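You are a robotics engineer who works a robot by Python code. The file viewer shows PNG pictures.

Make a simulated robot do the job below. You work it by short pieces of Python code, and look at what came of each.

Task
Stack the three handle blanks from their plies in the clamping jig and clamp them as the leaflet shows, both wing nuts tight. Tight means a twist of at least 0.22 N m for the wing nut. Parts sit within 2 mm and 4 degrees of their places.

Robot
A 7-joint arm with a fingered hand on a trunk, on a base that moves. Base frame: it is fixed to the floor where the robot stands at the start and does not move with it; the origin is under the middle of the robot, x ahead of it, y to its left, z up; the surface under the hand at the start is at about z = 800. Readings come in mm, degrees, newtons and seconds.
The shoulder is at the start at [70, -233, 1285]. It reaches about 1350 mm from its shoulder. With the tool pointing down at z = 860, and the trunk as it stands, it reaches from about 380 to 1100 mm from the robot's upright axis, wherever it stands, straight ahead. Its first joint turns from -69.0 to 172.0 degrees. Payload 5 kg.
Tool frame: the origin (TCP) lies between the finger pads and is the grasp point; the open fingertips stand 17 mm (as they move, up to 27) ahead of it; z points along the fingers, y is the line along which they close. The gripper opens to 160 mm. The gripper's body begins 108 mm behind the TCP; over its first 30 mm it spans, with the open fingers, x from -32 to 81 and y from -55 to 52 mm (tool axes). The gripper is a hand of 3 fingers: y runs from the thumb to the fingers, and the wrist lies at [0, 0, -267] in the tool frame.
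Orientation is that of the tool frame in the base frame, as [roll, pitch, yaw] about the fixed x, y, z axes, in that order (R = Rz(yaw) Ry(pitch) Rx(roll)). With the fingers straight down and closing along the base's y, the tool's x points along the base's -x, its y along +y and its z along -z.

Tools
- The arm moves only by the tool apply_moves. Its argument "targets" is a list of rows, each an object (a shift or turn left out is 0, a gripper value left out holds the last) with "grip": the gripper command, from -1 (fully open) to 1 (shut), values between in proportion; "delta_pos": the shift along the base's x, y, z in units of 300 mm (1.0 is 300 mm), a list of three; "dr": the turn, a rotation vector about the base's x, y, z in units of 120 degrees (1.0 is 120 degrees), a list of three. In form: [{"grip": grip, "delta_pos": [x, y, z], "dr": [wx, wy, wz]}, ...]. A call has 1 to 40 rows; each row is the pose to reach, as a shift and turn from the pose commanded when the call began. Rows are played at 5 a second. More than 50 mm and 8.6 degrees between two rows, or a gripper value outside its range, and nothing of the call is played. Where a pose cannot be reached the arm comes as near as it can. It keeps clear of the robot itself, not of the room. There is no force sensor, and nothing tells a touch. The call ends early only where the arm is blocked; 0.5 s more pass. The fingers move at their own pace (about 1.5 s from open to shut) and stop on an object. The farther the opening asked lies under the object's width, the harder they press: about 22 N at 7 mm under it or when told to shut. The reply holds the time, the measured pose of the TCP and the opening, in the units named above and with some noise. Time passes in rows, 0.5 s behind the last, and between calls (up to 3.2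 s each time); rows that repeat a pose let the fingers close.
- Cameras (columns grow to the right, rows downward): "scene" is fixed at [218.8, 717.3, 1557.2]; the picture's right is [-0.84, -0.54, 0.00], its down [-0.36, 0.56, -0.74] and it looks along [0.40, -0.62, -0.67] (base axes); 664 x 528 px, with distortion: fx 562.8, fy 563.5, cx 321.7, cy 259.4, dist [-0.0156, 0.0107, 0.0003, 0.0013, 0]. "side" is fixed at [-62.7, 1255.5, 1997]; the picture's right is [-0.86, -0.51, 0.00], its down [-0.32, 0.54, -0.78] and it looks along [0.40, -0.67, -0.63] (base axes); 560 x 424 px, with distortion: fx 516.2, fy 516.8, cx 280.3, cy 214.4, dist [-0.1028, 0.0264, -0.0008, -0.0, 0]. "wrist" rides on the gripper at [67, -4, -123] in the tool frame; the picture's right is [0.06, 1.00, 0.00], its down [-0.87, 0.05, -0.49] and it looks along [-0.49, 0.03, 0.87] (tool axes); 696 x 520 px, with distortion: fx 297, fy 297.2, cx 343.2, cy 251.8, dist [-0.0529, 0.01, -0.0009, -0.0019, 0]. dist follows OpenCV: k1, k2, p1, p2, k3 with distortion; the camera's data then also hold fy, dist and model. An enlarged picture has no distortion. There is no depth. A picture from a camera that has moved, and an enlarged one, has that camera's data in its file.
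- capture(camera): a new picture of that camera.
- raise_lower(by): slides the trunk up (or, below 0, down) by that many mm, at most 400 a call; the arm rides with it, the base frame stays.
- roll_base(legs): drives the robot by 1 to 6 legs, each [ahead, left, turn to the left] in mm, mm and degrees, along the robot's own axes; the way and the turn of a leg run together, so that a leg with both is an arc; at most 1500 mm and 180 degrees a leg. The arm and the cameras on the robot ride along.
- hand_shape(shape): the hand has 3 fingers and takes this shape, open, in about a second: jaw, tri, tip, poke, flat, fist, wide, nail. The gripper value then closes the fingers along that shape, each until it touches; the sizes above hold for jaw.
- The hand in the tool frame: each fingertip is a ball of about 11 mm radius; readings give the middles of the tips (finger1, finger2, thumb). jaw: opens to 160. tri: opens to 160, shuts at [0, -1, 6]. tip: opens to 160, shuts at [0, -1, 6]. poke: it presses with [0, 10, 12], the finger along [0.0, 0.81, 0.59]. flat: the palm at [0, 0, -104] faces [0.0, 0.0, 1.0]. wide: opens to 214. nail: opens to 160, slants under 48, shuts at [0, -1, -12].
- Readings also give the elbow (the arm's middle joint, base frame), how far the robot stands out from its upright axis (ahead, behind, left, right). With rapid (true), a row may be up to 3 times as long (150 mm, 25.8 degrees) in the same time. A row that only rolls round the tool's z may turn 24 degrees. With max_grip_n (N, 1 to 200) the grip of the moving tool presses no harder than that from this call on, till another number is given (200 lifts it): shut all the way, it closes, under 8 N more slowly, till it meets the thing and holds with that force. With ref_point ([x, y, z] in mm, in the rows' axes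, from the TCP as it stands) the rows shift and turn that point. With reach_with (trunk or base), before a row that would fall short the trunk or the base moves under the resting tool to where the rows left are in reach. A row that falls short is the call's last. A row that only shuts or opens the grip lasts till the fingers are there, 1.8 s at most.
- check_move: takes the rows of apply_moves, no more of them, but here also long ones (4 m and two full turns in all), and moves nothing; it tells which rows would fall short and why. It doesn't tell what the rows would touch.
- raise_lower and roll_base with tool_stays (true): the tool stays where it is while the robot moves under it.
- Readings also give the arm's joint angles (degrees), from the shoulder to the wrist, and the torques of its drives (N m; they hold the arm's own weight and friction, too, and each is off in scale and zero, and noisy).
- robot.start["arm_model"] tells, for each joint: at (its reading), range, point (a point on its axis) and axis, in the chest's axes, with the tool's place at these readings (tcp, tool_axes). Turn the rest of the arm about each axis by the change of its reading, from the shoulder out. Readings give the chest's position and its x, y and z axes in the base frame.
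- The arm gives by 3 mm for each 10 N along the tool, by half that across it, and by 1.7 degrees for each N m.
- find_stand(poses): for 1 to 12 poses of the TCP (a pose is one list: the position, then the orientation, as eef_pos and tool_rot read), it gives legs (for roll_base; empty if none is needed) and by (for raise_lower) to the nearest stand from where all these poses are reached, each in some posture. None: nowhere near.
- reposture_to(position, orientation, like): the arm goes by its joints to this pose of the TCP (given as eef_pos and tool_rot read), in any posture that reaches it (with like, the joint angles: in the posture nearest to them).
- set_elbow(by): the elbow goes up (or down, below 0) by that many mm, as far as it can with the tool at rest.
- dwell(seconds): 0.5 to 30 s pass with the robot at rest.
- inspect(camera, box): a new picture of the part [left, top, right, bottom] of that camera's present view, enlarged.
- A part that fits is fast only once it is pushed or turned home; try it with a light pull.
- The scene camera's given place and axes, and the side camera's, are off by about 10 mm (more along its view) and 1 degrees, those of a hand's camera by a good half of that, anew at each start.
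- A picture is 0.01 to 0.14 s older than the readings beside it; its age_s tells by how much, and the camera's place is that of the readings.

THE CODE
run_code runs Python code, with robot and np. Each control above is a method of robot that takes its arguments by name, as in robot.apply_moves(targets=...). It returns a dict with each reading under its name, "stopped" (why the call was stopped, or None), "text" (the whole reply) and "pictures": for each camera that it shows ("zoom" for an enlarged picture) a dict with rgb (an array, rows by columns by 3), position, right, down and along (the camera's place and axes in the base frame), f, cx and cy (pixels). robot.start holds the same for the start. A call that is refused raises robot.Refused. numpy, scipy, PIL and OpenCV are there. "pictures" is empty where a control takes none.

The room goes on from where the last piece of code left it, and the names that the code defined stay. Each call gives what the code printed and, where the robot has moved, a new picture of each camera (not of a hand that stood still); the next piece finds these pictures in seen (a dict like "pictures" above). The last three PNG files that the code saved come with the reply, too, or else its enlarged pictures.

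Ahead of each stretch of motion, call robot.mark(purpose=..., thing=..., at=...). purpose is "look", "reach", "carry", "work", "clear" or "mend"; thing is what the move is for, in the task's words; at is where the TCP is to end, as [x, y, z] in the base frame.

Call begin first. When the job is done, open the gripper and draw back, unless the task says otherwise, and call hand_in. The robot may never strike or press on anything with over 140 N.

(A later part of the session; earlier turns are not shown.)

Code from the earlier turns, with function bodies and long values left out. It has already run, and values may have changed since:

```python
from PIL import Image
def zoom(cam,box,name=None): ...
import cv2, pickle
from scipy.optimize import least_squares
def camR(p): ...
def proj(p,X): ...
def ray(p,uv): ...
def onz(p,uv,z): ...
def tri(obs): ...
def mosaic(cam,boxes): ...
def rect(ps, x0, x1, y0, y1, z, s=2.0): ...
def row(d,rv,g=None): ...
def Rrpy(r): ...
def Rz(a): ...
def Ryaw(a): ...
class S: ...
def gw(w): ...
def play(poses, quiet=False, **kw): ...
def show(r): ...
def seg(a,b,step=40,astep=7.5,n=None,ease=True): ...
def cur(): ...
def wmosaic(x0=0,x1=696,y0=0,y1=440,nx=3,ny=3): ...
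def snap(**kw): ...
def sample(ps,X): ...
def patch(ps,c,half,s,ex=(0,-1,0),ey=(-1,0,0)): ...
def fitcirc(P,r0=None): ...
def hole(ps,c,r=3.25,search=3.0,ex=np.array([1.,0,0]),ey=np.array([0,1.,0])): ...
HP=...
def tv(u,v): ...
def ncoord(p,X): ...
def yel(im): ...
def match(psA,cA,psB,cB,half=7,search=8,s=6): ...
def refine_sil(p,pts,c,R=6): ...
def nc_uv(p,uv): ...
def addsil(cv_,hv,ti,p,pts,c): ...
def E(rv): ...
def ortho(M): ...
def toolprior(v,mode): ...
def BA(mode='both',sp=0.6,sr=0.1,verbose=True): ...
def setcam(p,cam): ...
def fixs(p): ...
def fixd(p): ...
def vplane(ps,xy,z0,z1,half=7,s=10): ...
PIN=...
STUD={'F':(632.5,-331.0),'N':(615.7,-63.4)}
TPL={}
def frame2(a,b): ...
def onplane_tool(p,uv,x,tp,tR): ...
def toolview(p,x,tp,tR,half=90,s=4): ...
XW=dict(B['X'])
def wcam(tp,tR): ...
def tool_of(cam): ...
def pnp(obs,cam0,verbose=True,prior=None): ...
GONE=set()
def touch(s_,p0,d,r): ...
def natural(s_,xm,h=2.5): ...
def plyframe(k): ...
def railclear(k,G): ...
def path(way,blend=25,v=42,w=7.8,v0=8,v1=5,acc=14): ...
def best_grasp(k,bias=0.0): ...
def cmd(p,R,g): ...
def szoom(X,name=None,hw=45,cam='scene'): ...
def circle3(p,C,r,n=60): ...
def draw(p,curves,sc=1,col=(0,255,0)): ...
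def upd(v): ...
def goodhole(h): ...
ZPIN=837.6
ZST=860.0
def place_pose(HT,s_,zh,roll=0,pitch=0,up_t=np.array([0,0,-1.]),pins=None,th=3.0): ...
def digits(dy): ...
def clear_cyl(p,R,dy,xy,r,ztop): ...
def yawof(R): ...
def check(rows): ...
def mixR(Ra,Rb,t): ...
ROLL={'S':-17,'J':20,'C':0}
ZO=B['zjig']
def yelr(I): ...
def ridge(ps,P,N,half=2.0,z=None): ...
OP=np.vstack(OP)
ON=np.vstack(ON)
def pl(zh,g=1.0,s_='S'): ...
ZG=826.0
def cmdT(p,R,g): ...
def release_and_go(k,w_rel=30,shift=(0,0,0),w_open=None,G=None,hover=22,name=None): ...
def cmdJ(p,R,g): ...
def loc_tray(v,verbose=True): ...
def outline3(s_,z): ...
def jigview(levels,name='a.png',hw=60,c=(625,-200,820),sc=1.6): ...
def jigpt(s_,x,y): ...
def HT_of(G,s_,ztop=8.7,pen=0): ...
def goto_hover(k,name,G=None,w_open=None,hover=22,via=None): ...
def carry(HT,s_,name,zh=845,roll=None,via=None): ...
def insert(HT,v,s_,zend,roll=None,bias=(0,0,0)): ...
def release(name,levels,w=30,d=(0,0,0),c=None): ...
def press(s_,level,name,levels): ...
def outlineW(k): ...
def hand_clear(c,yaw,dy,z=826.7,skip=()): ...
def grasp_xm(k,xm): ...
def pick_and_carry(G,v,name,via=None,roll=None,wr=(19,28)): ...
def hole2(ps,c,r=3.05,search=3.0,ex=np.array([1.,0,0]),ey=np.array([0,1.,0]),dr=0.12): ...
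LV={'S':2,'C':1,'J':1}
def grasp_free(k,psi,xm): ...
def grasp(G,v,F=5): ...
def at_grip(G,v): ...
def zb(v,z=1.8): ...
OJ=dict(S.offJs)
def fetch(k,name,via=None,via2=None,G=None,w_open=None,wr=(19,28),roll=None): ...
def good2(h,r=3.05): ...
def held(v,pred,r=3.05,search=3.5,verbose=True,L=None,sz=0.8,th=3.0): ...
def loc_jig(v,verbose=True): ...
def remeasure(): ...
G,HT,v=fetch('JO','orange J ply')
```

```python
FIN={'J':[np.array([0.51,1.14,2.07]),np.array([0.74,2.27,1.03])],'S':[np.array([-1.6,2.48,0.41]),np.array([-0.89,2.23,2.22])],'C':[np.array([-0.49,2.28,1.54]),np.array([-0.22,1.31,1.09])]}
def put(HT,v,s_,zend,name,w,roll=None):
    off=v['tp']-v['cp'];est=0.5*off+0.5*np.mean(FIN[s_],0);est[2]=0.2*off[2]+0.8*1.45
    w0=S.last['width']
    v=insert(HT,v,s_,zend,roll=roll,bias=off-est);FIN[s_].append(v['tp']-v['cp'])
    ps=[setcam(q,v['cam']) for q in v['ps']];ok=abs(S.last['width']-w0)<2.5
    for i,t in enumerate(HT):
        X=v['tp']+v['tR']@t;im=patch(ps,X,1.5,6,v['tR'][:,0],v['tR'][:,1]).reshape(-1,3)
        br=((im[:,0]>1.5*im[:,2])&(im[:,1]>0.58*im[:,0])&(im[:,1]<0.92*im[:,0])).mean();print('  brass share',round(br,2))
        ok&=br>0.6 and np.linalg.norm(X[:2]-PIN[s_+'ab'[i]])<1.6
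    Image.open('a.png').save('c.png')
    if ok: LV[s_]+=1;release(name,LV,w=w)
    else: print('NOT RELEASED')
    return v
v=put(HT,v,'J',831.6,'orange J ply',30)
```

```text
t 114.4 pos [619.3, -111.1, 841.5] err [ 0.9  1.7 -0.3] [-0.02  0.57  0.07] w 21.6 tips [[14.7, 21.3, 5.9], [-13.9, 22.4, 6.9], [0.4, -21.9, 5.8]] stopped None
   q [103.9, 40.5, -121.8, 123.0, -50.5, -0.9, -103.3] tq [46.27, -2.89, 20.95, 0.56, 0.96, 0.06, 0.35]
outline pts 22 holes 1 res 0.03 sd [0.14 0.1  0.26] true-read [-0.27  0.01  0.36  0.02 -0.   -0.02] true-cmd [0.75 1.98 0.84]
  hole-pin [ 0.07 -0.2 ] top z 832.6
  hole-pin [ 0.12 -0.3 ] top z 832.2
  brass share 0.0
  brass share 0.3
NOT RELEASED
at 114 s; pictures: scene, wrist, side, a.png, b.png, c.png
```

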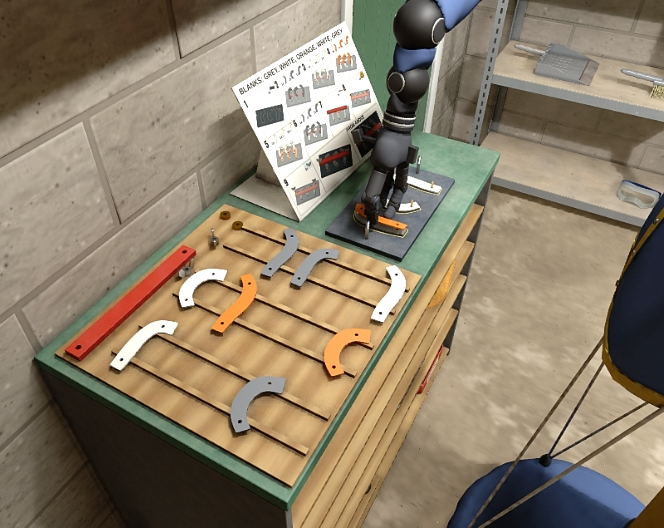

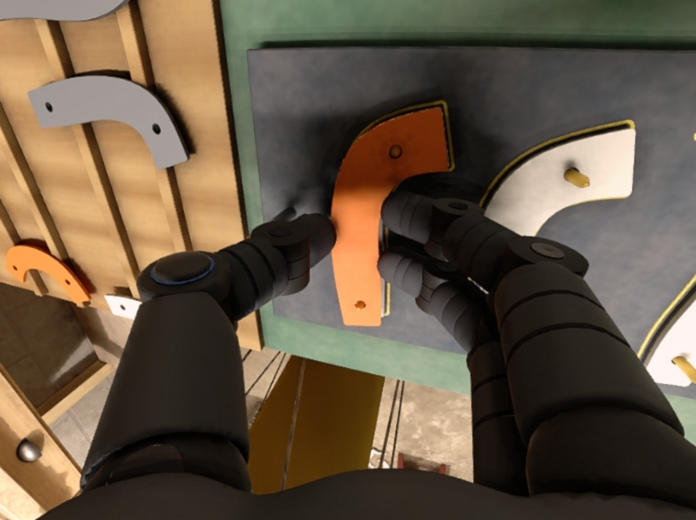

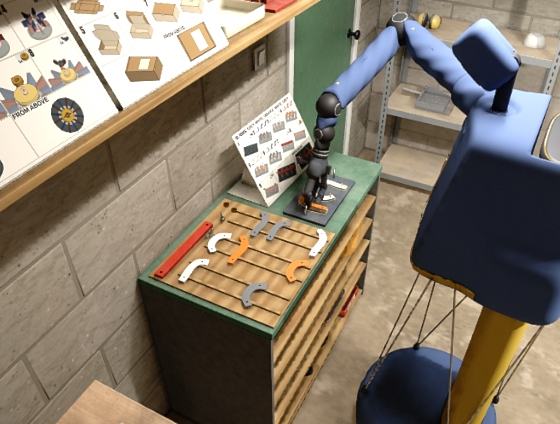

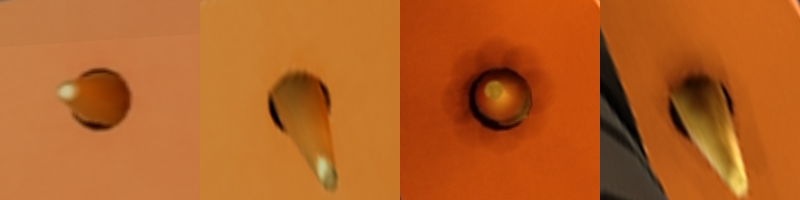

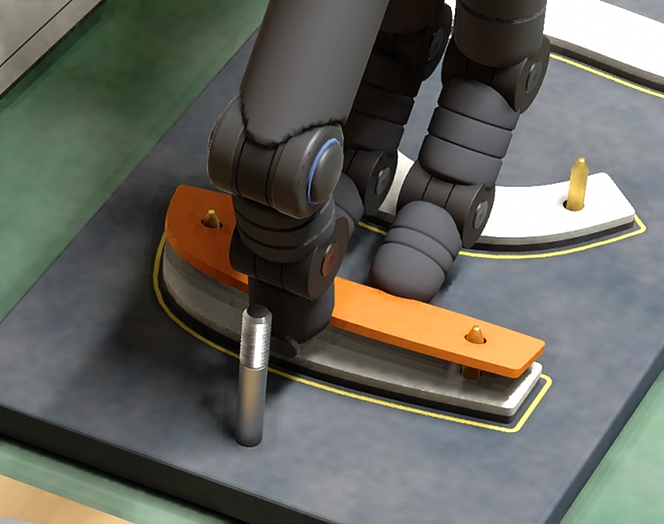

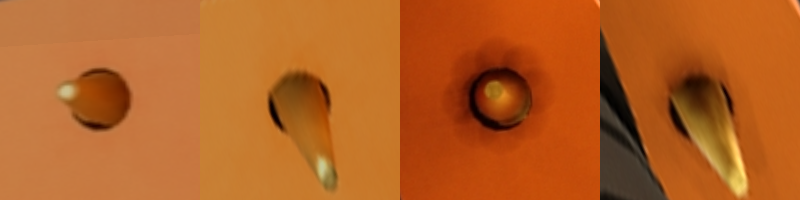

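```python
def put(HT,v,s_,zend,name,w,roll=None):
    off=v['tp']-v['cp'];est=0.5*off+0.5*np.mean(FIN[s_],0);est[2]=0.2*off[2]+0.8*1.35
    w0=S.last['width']
    v=insert(HT,v,s_,zend,roll=roll,bias=off-est);FIN[s_].append(v['tp']-v['cp'])
    ps=[setcam(q,v['cam']) for q in v['ps']];ok=abs(S.last['width']-w0)<2.5
    for i,t in enumerate(HT):
        X=v['tp']+v['tR']@t;im=patch(ps,X,1.5,6,v['tR'][:,0],v['tR'][:,1]).reshape(-1,3)
        br=((im[:,0]>1.5*im[:,2])&(im[:,0]>30)).mean();h=hole2(ps,X,3.05,2.5,v['tR'][:,0],v['tR'][:,1]);mv=9 if h is None else np.linalg.norm(h[0]-X)
        print('  brass share',round(br,2),'moved in hand',round(mv,2))
        ok&=br>0.6 and mv<1.4 and np.linalg.norm(X[:2]-PIN[s_+'ab'[i]])<1.6
    Image.open('a.png').save('c.png')
    if ok: LV[s_]+=1;release(name,LV,w=w)
    else: print('NOT RELEASED')
    return v
LV['J']=3;release('orange J ply',LV,w=30)
```

```text
t 115.6 pos [619.5, -111.1, 841.7] err [ 1.1  1.7 -0.1] [-0.02  0.57  0.07] w 29.4 tips [[14.8, 25.1, 5.9], [-15.0, 25.9, 5.8], [0.0, -26.5, 5.5]] stopped None
   q [104.0, 40.5, -121.8, 123.0, -50.5, -0.9, -103.3] tq [45.9, -3.27, 20.69, 0.67, 0.96, 0.14, 0.42]
at 116 s; pictures: scene, wrist, side, a.png
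```

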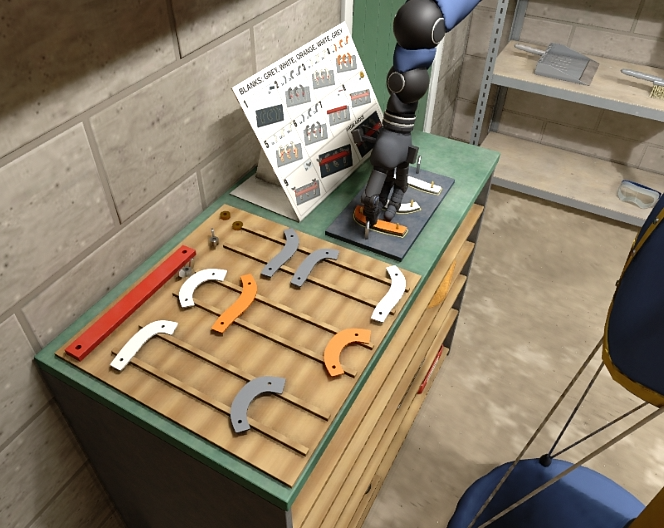

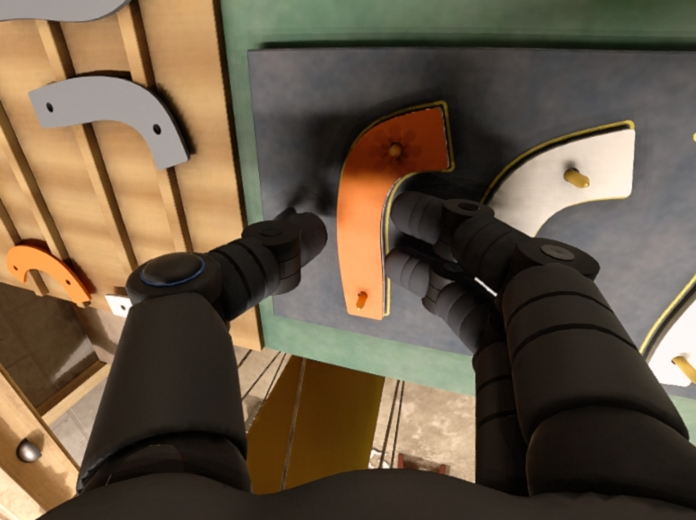

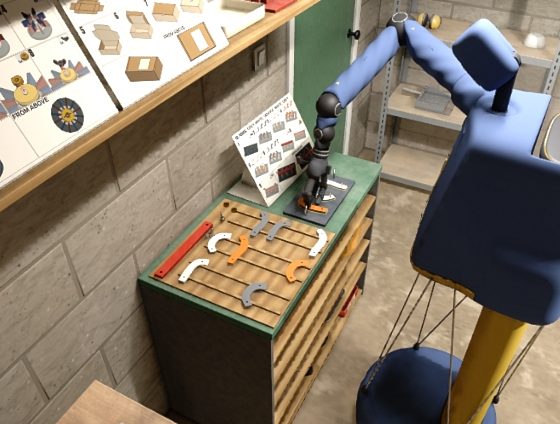

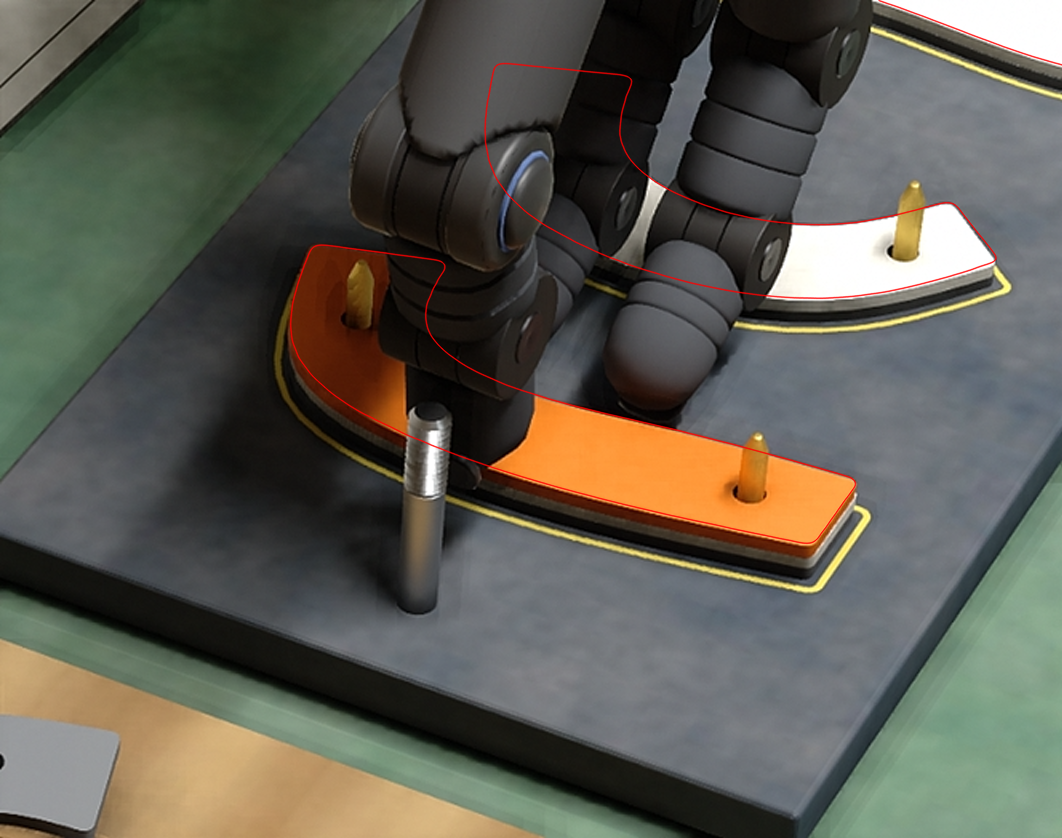

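```python
OJ['J']=(np.array([0.4,1.3,0.8]),E([0.0,0.4,0.05]))
G=best_grasp('CO',bias=-1.0);print(hand_clear(G['cw'],G['yaw'],G['w']+23+13))
G,HT,v=fetch('CO','orange C ply',G=G,wr=(21,32))
if HT is not None and 'hcost' in v and v['hcost']<8 and v['nrays']>=3: v=put(HT,v,'C',830.3,'orange C ply',42)
```

```text
{'f1-CO': 2.9, 'f1-rail': 2.8, 'f2-CO': 4.5, 'f2-rail': 0.6, 't-CO': 6.7, 't-rail': 9.6}
t 119.6 pos [519.7, 205.9, 845.1] err [0.2 3.2 0.8] [0.22 0.2  0.28] w 40.9 tips [[15.0, 32.1, 7.3], [-15.4, 31.7, 7.1], [0.2, -33.4, 4.7]] stopped None
   q [99.3, -2.3, -109.1, 111.5, -68.8, 1.5, 25.1] tq [48.12, 4.05, 21.36, -0.76, 0.07, 0.12, 0.37]
marks 3 {'CG2b': 0.02, 'COa': 0.05, 'COb': 0.03} 
 true-read [ 1.32 -0.67  0.83] true-cmd [1.38 2.26 1.69] [0.15 0.24 0.16]
  aim [519.7 203.4] is [520.9 204.9 846. ]
t 121.8 pos [518.3, 204.7, 826.5] err [-0.   3.6  2.2] [0.15 0.24 0.38] w 26.9 tips [[14.9, 22.7, 5.4], [-15.4, 23.9, 6.7], [0.0, -25.9, 5.0]] stopped None
   q [98.5, -2.6, -110.5, 111.2, -67.6, 0.4, 24.9] tq [47.94, 3.06, 19.6, -0.41, -0.14, 0.26, 0.47]
marks 1 {'CG2b': 0.0} 
 true-read [0.91 0.06 0.54] true-cmd [1.46 2.85 2.53] [0.23 0.19 0.27]
   a True [-39.2   19.88   7.27] moved [ 1.  -0.7  0. ]
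   b True [37.05 12.59  7.17] moved [ 1.5 -0.4  0. ]
  tcp z 826.83 spacing 76.59
t 125.9 pos [625.1, -185.2, 857.0] err [-0.   1.3  1.1] [-0.05  0.46 -0.18] w 26.7 tips [[14.9, 22.7, 5.4], [-15.4, 23.9, 6.7], [0.0, -25.9, 5.0]] stopped None
   q [108.6, 41.7, -124.7, 122.3, -57.9, 2.4, -100.9] tq [44.91, -7.17, 20.31, -0.43, 0.45, 0.2, 0.38]
outline pts 59 holes 1 res 0.02 sd [0.11 0.08 0.12] true-read [ 0.08  0.42  0.7   0.    0.   -0.05] true-cmd [0.36 1.81 1.14]
  hole 0 [(True, 3.07, 0.03, 1.0), (True, 3.1, 0.03, 0.98)]
  hole 1 [(True, 3.08, 0.02, 0.79), (True, 2.92, 0.03, 0.52)]
  tool [-39.36  19.45   8.03] world [ 585.19 -201.35  847.47]
  tool [36.97 12.91  7.86] world [ 661.73 -198.19  847.02]
  cost 95.7 spacing 76.6
  pins [ 584.96 -202.28] [ 661.38 -198.36]
at 126 s; pictures: scene, wrist, side, a.png, b.png
```

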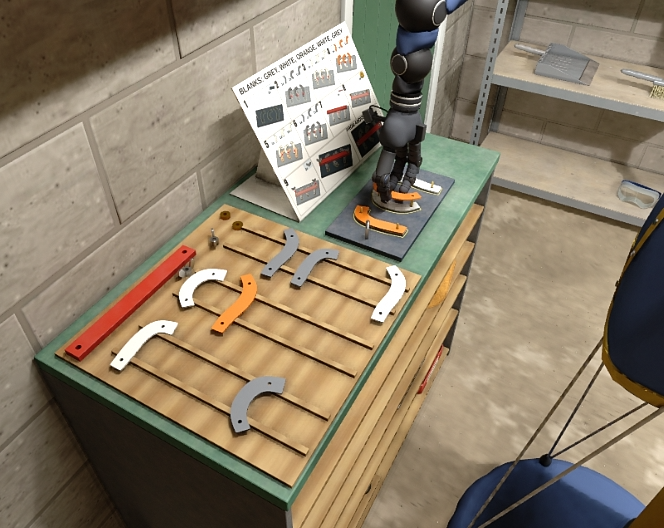

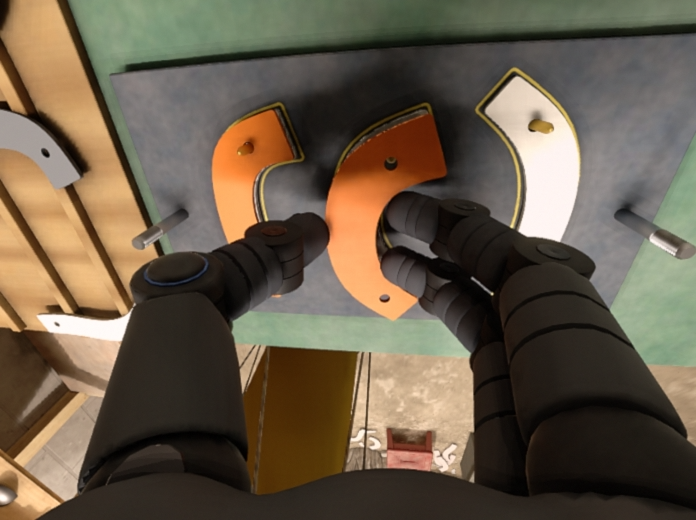

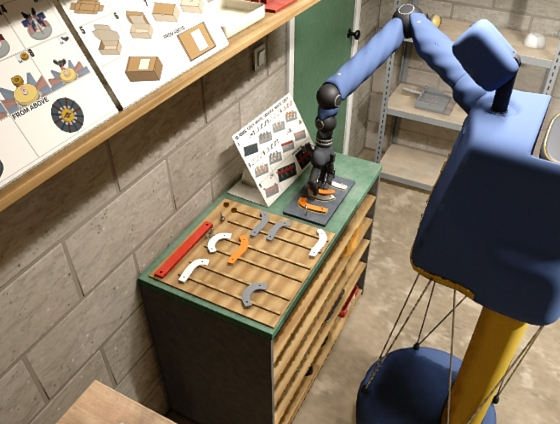

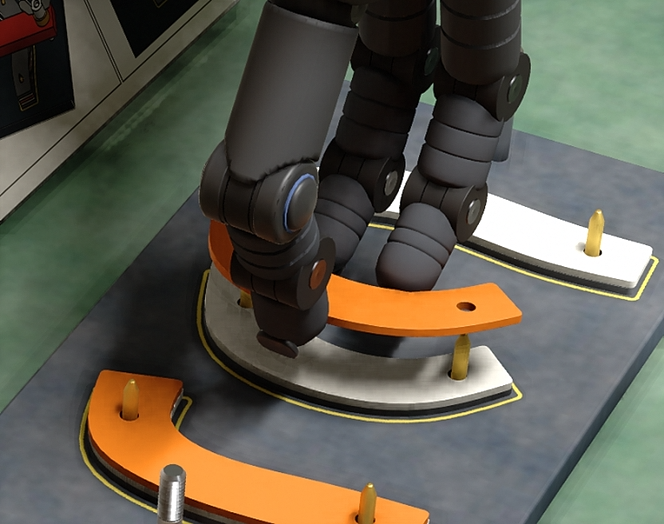

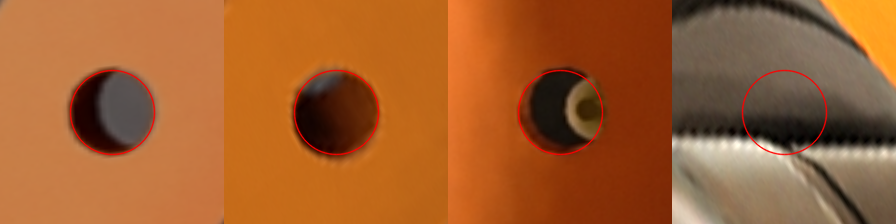

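```python
def good2(h,r=3.05): return h is not None and abs(h[1]-r)<0.38 and h[2]<0.135 and h[3]>0.6
HT=held(v,HT)
if v['hcost']<8: v=put(HT,v,'C',830.3,'orange C ply',42)
```

```text
hole 0 [(True, 3.07, 0.02, 1.0), (True, 3.1, 0.03, 1.0)]
  hole 1 [(True, 3.08, 0.03, 0.79), (False, 3.12, 0.06, 0.44)]
  tool [-39.33  19.44   8.  ] world [ 585.22 -201.34  847.5 ]
  tool [37.03 12.91  8.27] world [ 661.79 -198.13  846.61]
  cost 0.6 spacing 76.64
t 127.7 pos [624.4, -185.0, 841.6] err [-0.5  2.3  1.1] [-0.17  0.22 -0.01] w 26.7 tips [[14.9, 22.7, 5.4], [-15.4, 23.9, 6.7], [0.0, -25.9, 5.0]] stopped None
   q [107.3, 41.8, -125.1, 122.2, -57.0, 0.3, -102.2] tq [45.8, -6.2, 20.67, -0.67, 0.34, 0.18, 0.45]
outline pts 55 holes 0 res 0.03 sd [0.11 0.1  0.14] true-read [-0.02  0.28  0.49  0.04  0.02 -0.01] true-cmd [-0.14  1.99  1.29]
  hole-pin [-0.08 -0.19] top z 831.6
  hole-pin [0.02 0.17] top z 831.9
  brass share 1.0 moved in hand 0.28
  brass share 1.0 moved in hand 0.15
t 129.1 pos [624.4, -185.1, 841.9] err [-0.5  2.2  1.4] [-0.17  0.22  0.09] w 39.9 tips [[15.4, 30.5, 7.3], [-15.1, 31.6, 5.4], [-0.3, -33.6, 6.6]] stopped None
   q [107.3, 41.8, -125.1, 122.2, -57.1, 0.3, -102.2] tq [45.17, -5.22, 19.88, 0.45, 0.43, 0.08, 0.42]
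at 129 s; pictures: scene, wrist, side, b.png, c.png, a.png
```

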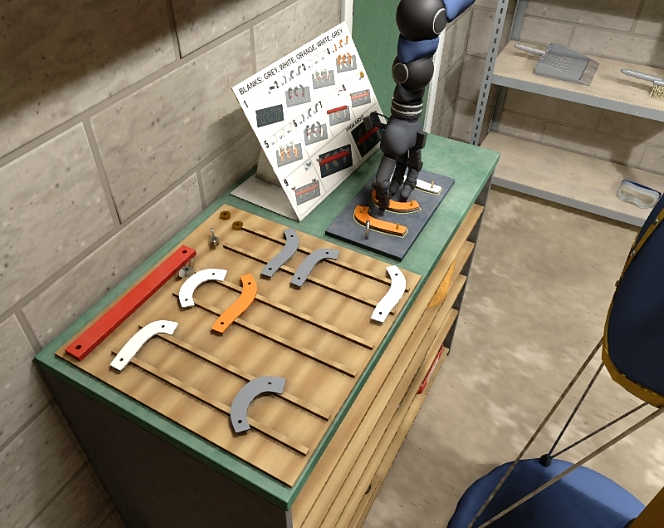

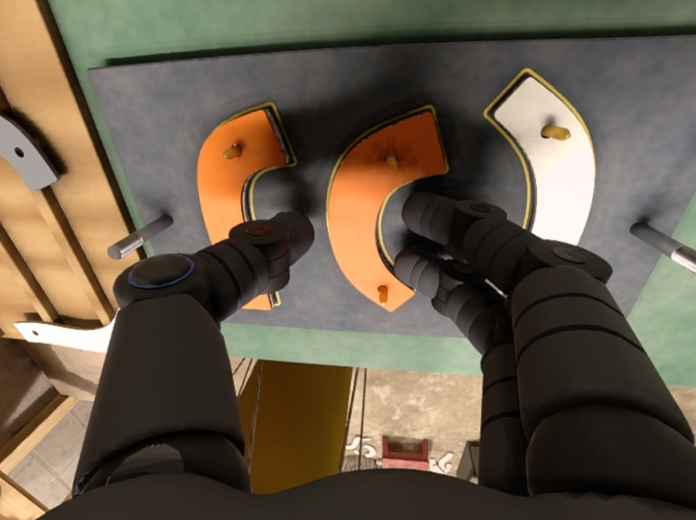

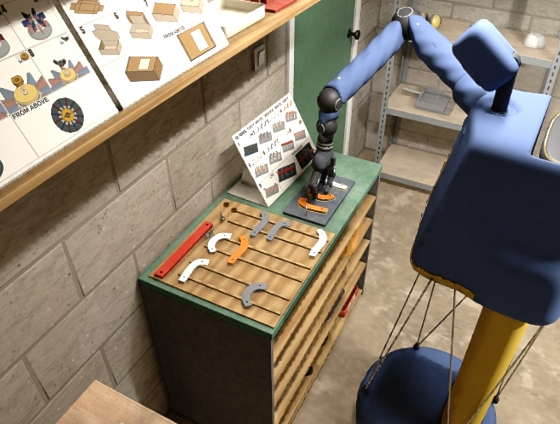

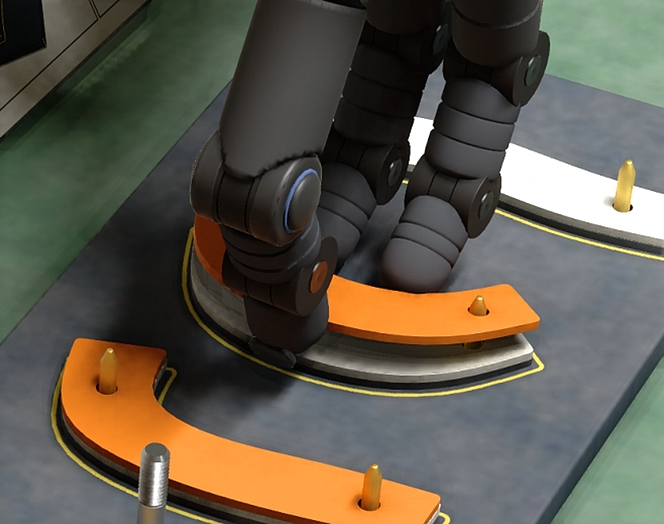

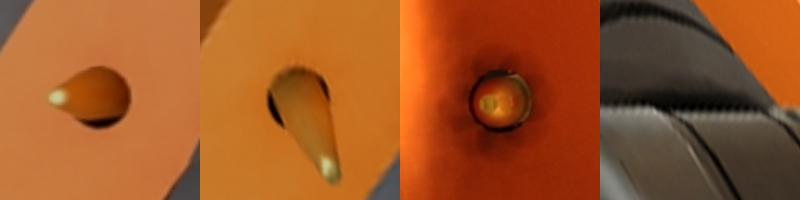

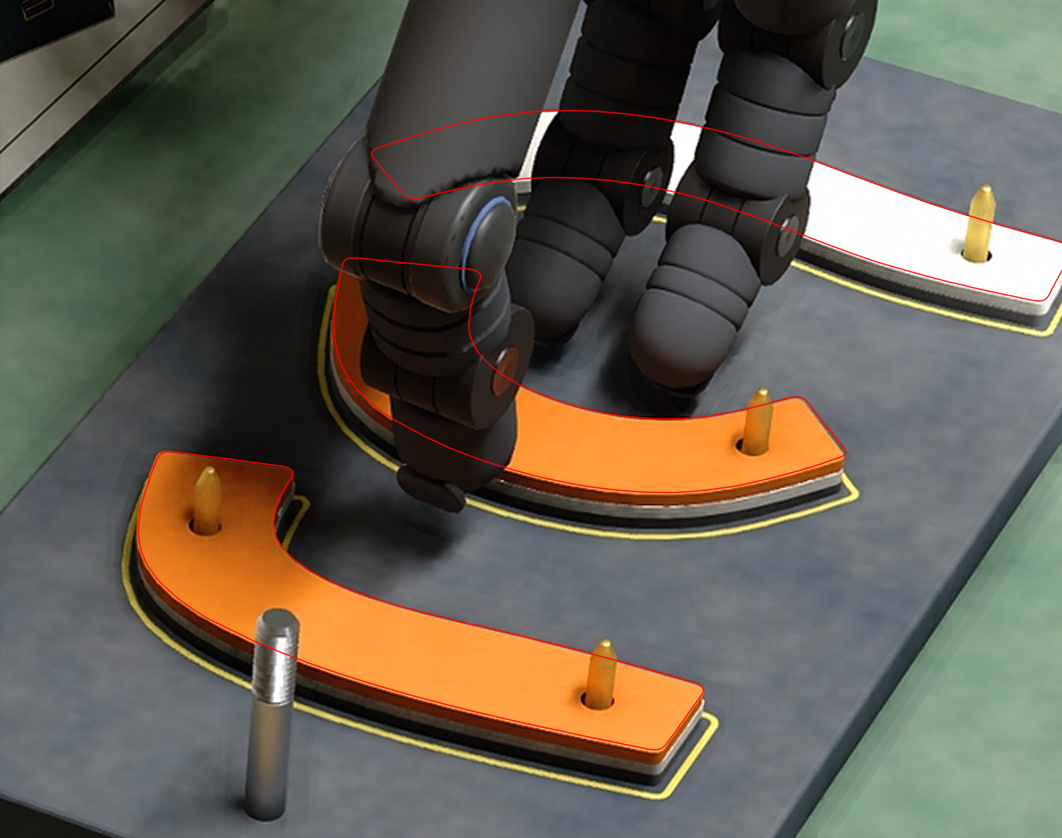

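```python
OJ['C']=(np.array([0.0,1.5,0.9]),E([-0.05,0.25,-0.15]))
ROLL['S']=-16
G,HT,v=fetch('SO','orange S ply')
if HT is not None and 'hcost' in v and v['hcost']<8 and v['nrays']>=3: v=put(HT,v,'S',832.2,'orange S ply',30)
```

```text
t 132.8 pos [708.6, 216.6, 845.9] err [0.3 1.1 1.6] [ 0.56  0.16 -0.08] w 36.9 tips [[15.0, 29.3, 7.1], [-14.4, 29.8, 6.3], [0.2, -32.3, 4.5]] stopped None
   q [97.9, -1.6, -110.1, 88.0, -69.7, 8.2, -2.9] tq [55.17, 4.18, 22.9, -2.68, 0.14, 0.12, 0.44]
marks 3 {'CW2b': 0.03, 'SOa': 0.02, 'SOb': 0.03} 
 true-read [ 1.01 -0.47  0.31] true-cmd [1.13 0.34 1.95] [ 0.38  0.06 -0.17]
  aim [709.7 217.8] is [709.4 215.9 846.3]
t 135.2 pos [707.6, 220.4, 827.5] err [-1.   3.   3.5] [ 0.29 -0.15 -0.  ] w 20.6 tips [[15.3, 20.5, 5.6], [-14.7, 21.2, 6.2], [0.2, -21.4, 5.3]] stopped None
   q [96.7, -2.4, -111.0, 87.0, -69.2, 7.2, -3.6] tq [55.41, 3.8, 21.28, -2.82, 0.09, 0.07, 0.35]
no marks
marks 0 {} 
 true-read [ 0.45 -0.21  0.12] true-cmd [-0.37  2.39  3.57] [ 0.27 -0.23  0.01]
   a True [-52.59  -2.05   7.91] moved [-1.1  1.4  0. ]
   b True [ 49.72 -17.05   8.21] moved [-1.6  0.8  0. ]
  tcp z 827.61 spacing 103.4
t 139.5 pos [630.2, -283.8, 857.3] err [-0.5  3.1  0.4] [ 0.08  0.1  -0.12] w 8.8 tips [[15.5, 15.1, 6.4], [-15.1, 14.7, 5.9], [0.0, -16.2, 5.1]] stopped None
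   q [113.5, 33.4, -133.9, 123.1, -69.7, -4.8, -100.7] tq [46.36, -6.55, 17.4, -0.51, -0.93, -0.12, 0.49]
outline pts 65 holes 0 res 0.02 sd [0.19 0.09 0.27] true-read [-0.62 -1.15  0.09 -0.01  0.04 -0.04] true-cmd [-0.83  2.26  0.68]
  hole 0 [None, None]
  hole 1 [(False, 2.81, 0.07, 0.58), (False, 2.98, 0.1, 0.42)]
  tool [-52.39  -2.07   8.81] world [ 578.05 -288.68  846.25]
  tool [ 49.52 -17.02   9.11] world [ 678.82 -267.38  846.39]
  cost 0.0 spacing 103.0
  pins [ 577.55 -289.19] [ 678.31 -267.79]
at 140 s; pictures: scene, wrist, side, a.png, b.png
```

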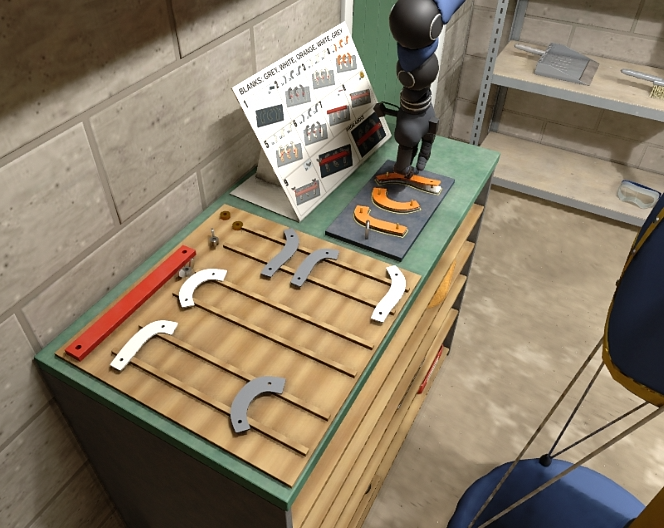

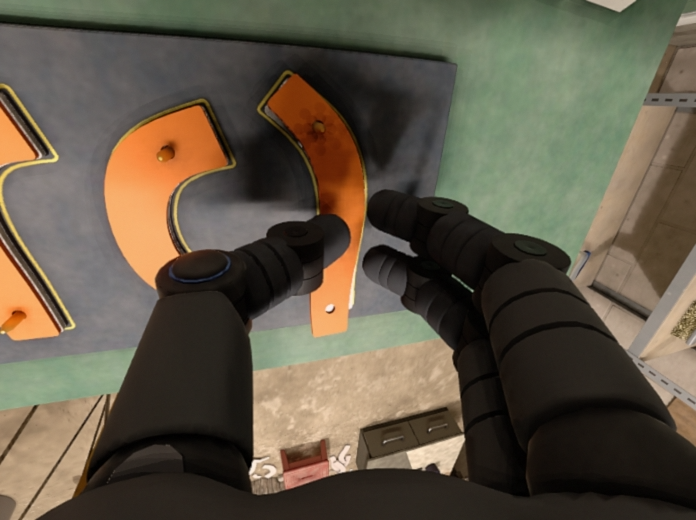

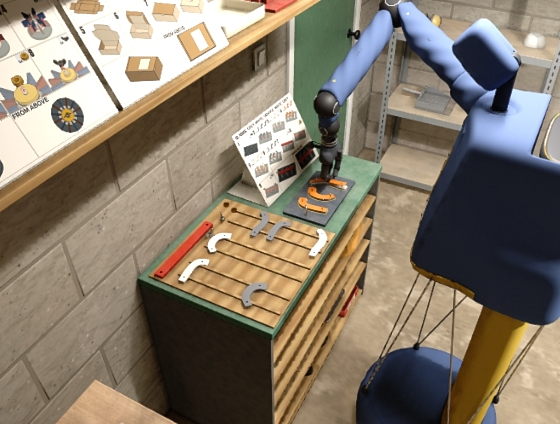

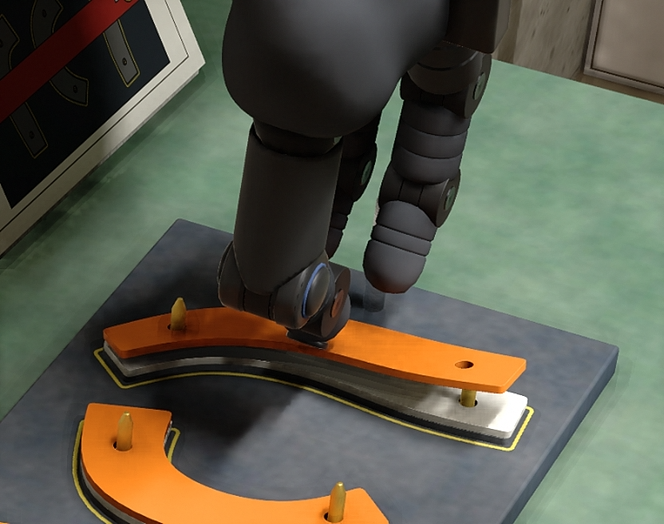

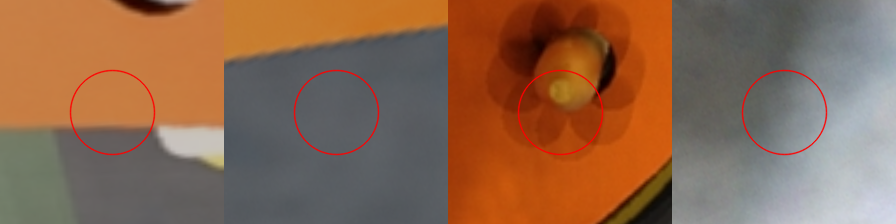

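```python
v=snap(x0=100,x1=600,y0=40,y1=380,nx=2,ny=2);loc_jig(v)
zw=setcam(zoom('wrist',[280,270,380,345],'a.png'),v['cam'])
zs=szoom([585,-283,835],'b.png',hw=18)
zs2=szoom([672,-265,828],'c.png',hw=18)
```

```text
outline pts 26 holes 0 res 0.02 sd [0.19 0.11 0.31] true-read [-0.6  -1.13  0.1  -0.01  0.01  0.01] true-cmd [-0.82  2.28  0.69]
at 140 s; pictures: a.png, b.png, c.png
```

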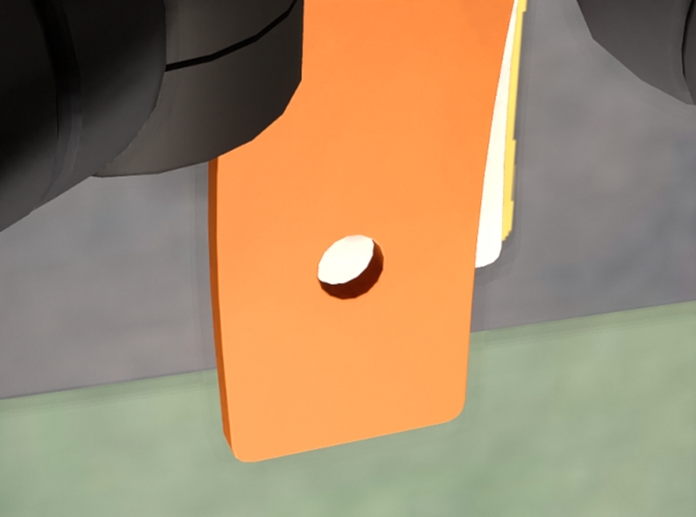

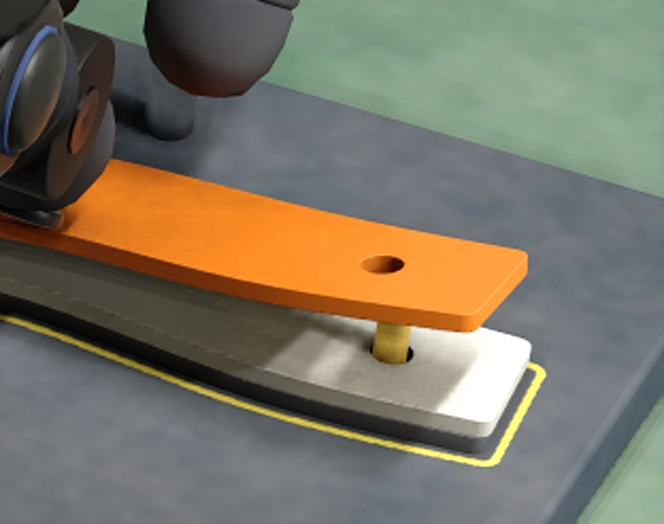

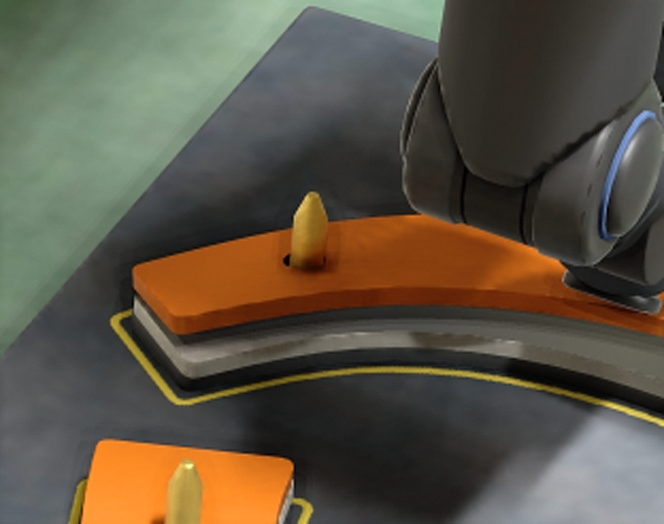

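```python
T=TPL['S'];cor=[T[np.argmax(T@d)] for d in (np.array([-1,1.]),np.array([-1,-1.]),np.array([0,1.]),np.array([1,0.]))];print(np.round(cor,1))
obs=[(zw,(350,267),(-51.5,0)),(zs,(382,264.5),(-51.5,0)),(zw,(237,459),cor[0]),(zs,(474,317),cor[0]),(zw,(461,417),cor[1]),(zs,(527,253),cor[1]),(zs2,(304,261),(51.5,0)),(zs2,(178,319),cor[2]),(zs2,(134,269),cor[3])]
def f(x):
    R=E([0,0,x[5]])@E([0,x[4],0])@E([x[3],0,0]);return np.concatenate([np.cross(ray(p,uv)[0],x[:3]+R@np.r_[q,0]-p['position']) for p,uv,q in obs])
o=least_squares(f,[628,-276,833,0,7,8]);x=o.x;print(x.round(2),np.abs(o.fun).max().round(2))
Rply=E([0,0,x[5]])@E([0,x[4],0])@E([x[3],0,0]);Wp=lambda q,dz=0:x[:3]+Rply@np.r_[q,-dz]
print('hole a top',Wp((-51.5,0)).round(1),'bottom',Wp((-51.5,0),3).round(1),PIN['Sa'],'hole b',Wp((51.5,0)).round(1),PIN['Sb'])
for xx in (-45,-35,-25,-15,0,10):
    m=T[np.abs(T[:,0]-xx)<0.3];print(xx,Wp(m[m[:,1].argmax()]).round(1),Wp(m[m[:,1].argmin()]).round(1))
for t in ([15,11,6],[-15,11,6],[0,-12,5]): print((v['tp']+v['tR']@t).round(1))
print(v['tp'],yawof(v['tR']))
```

```text
[[-67.9  11.3]
 [-69.1  -9.4]
 [ 61.9  22.9]
 [ 74.3   9.5]]
[ 627.67 -273.39  833.48    4.55    8.      7.56] 0.36
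hole a top [ 577.1 -280.1  840.7] bottom [ 576.7 -279.9  837.7] [ 577.54974785 -289.19405176] hole b [ 678.2 -266.7  826.3] [ 678.31391139 -267.78742442]
-45 [ 581.8 -267.8  840.7] [ 585.4 -292.1  838.7]
-35 [ 591.9 -267.5  839.2] [ 595.4 -292.8  837.1]
-25 [ 602.  -268.3  837.6] [ 605.5 -294.   835.5]
-15 [ 612.1 -269.5  836.1] [ 615.7 -295.3  833.9]
0 [ 627.3 -271.   833.7] [ 630.6 -296.4  831.6]
10 [ 637.1 -271.1  832.2] [ 640.5 -296.1  830.2]
[ 645.8 -295.8  855.5]
[ 615.9 -297.9  854.2]
[ 629.5 -274.5  849.5]
[ 629.85307504 -284.66858107  857.60765417] 184.01546463098728
at 140 s; pictures: none, as the robot has not moved
```

```python
upd(v);S.off=np.array([-1.0,2.3,1.2]);Rp=v['tR'];w_=33
th_t=np.array([0,-28.5,5.0]);dirp=np.array([0.11,-0.994,0]);edge=np.array([591.9,-267.5,839.2])
def thumb_at(s,z): return cmd(np.r_[(edge-dirp*s)[:2],z]-Rp@th_t,Rp,gw(w_))
print([clear_cyl(thumb_at(3,840)[0]+S.off,Rp,56,np.array(STUD['F']),3.8,ZST)],[clear_cyl(thumb_at(3,840)[0]+S.off,Rp,56,PIN[k],2.5,ZPIN) for k in('Sa','Ca')])
robot.mark(purpose='mend',thing='orange S ply',at=(thumb_at(3,840)[0]+S.off).round(1).tolist())
a=thumb_at(17,855);a0=(S.p+[0,4,6],S.R,gw(25))
rows=path([a0,a,thumb_at(16,840.3)],blend=8,v=20,v1=4)
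rows+=[thumb_at(s,840.0) for s in (13,10.5,8.5,6.5,5,4,3.2)]
r=play(rows)
v=snap(x0=100,x1=600,y0=40,y1=380,nx=2,ny=2);loc_jig(v)
LV['S']=3;jigview(LV,hw=42,c=(620,-270,825))
```

```text
[(10.1, 'f')] [(13.8, 't'), (31.6, 'tm')]
t 142.2 pos [595.7, -291.2, 852.2] err [1.9 1.4 0.8] [ 0.08  0.1  -0.12] w 32.6 tips [[15.2, 27.7, 6.1], [-14.8, 26.7, 6.7], [0.0, -29.6, 5.7]] stopped None
   q [113.5, 34.6, -134.7, 127.6, -69.8, -7.1, -97.7] tq [44.36, -6.1, 16.78, 0.64, -0.91, -0.18, 0.38]
outline pts 38 holes 0 res 0.02 sd [0.15 0.11 0.25] true-read [-1.39  0.13 -0.1   0.    0.01  0.01] true-cmd [0.19 2.18 1.05]
at 142 s; pictures: scene, wrist, side, a.png
```

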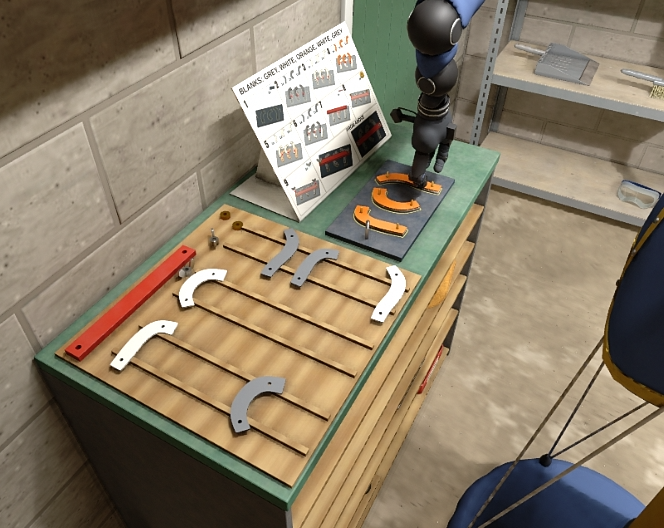

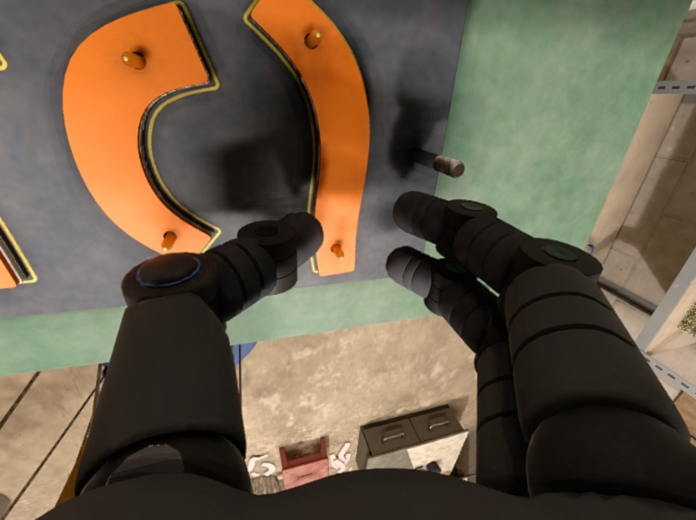

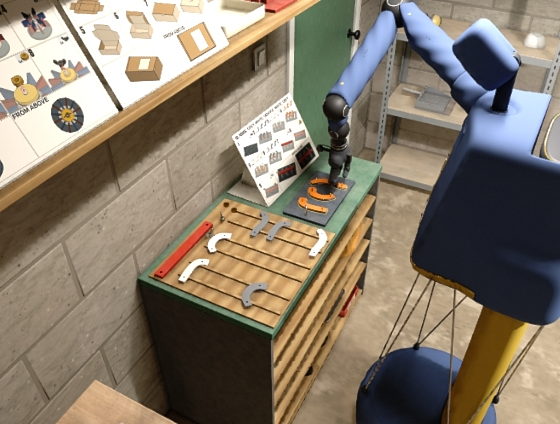

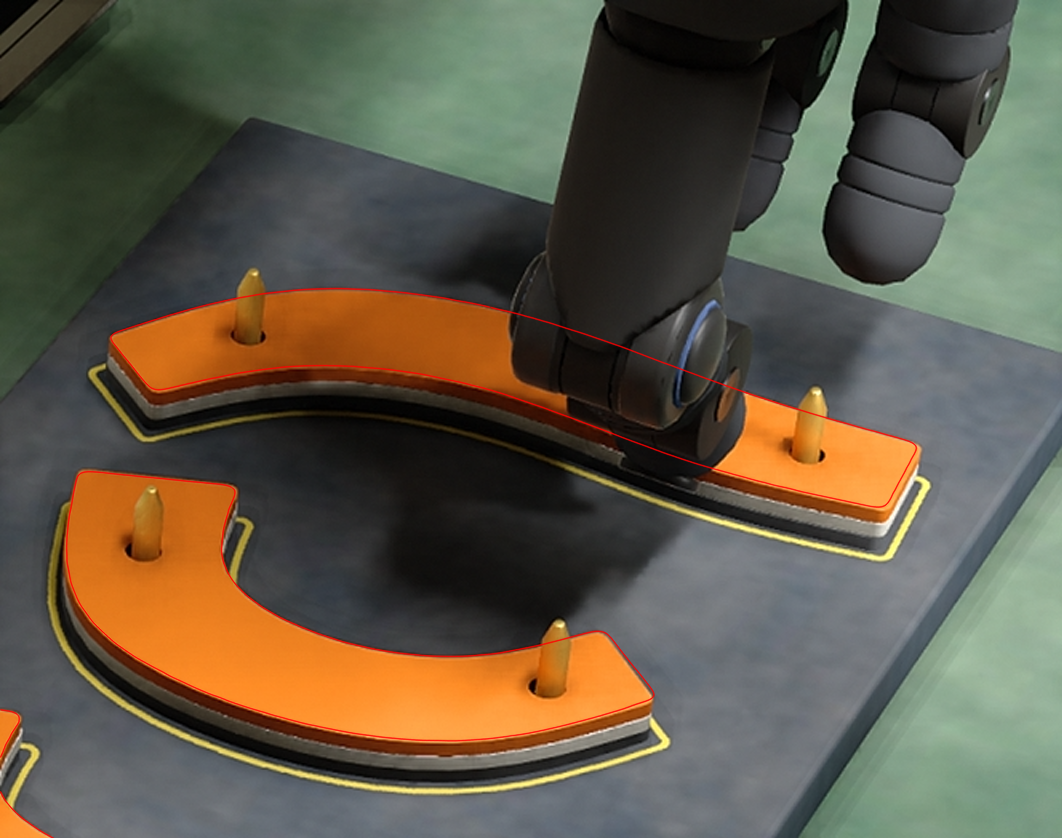

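```python
def grasp(G,v,F=3.5):
    upd(v);S.off[:2]=0.5*S.off[:2]+0.5*(np.array([1.3,1.5]) if G['cw'][1]<300 else np.array([1.8,0.9]));S.off[2]=2.1;S.offT=S.off.copy();S.offT[2]=1.6;S.roffT=S.roff.copy()
    Rg=Ryaw(G['yaw'])@E([1.2,0,0]);
    if (Rg@[0,-22,5])[2]>(Rg@[0,22,5])[2]: Rg=Ryaw(G['yaw'])@E([-1.2,0,0])
    g=S.g;c0=G['cw'];c1=G.get('c1',c0);h=v['tp'][2]-ZG
    prof=((18,0),(11,0),(5,0),(1.5,1),(0,1)) if 'c1' not in G else ((18,0),(11,0),(5.5,0),(3.5,0.5),(1.5,1),(0,1))
    rows=[cmd([*(c0+(c1-c0)*t),ZG+dz],Rg,g) for dz,t in prof if dz<h-2]+[cmd([*c1,ZG-0.3],Rg,1.0)]*4
    r=play(rows,max_grip_n=F)
    v=snap(x0=110,x1=620,y0=10,y1=380,nx=2,ny=2)
    HT=at_grip(G,v);v['ok']=np.mean([t[2] for t in HT])<7.75
    return HT,v
ROLL['S']=-15.5
G,HT,v=fetch('SW2','white S ply',wr=(19,29))
if HT is not None and 'hcost' in v and v['hcost']<8 and v['nrays']>=3: v=put(HT,v,'S',832.6,'white S ply',30)
```

```text
t 146.1 pos [492.9, 53.6, 846.6] err [-0.8  2.4  2.6] [0.17 0.25 0.1 ] w 36.5 tips [[15.2, 28.8, 7.6], [-13.9, 29.0, 6.7], [0.2, -30.1, 5.3]] stopped None
   q [102.7, 10.9, -114.7, 127.4, -65.1, -3.0, 20.5] tq [46.68, 1.85, 19.03, 0.07, 0.07, 0.08, 0.42]
marks 2 {'SW2a': 0.0, 'SW2b': 0.01} 
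 true-read [ 0.85  0.67 -0.11] true-cmd [0.15 2.51 1.92] [0.24 0.17 0.11]
  aim [494.9  51.5] is [493.9  53.7 846. ]
t 148.6 pos [496.4, 51.2, 827.8] err [2.3 1.7 4.2] [ 0.26 -0.43 -0.12] w 20.6 tips [[14.2, 16.6, 6.1], [-15.2, 15.9, 5.8], [-0.5, -26.7, 5.1]] stopped None
   q [101.0, 11.1, -115.7, 126.2, -64.6, -4.2, 19.4] tq [43.25, 1.9, 17.16, 2.55, 0.39, 1.37, 0.45]
no marks
marks 0 {} 
 true-read [ 0.45 -0.21  0.12] true-cmd [3.17 1.84 3.96] [ 0.28 -0.48 -0.14]
   a True [-51.48  -7.84   7.91] moved [ 9.5 -0.3  0. ]
   b True [ 50.84 -21.14   7.74] moved [ 5.4 -1.3  0. ]
  tcp z 827.56 spacing 103.18
GRIP DOUBTFUL
at 149 s; pictures: scene, wrist, side, a.png
```

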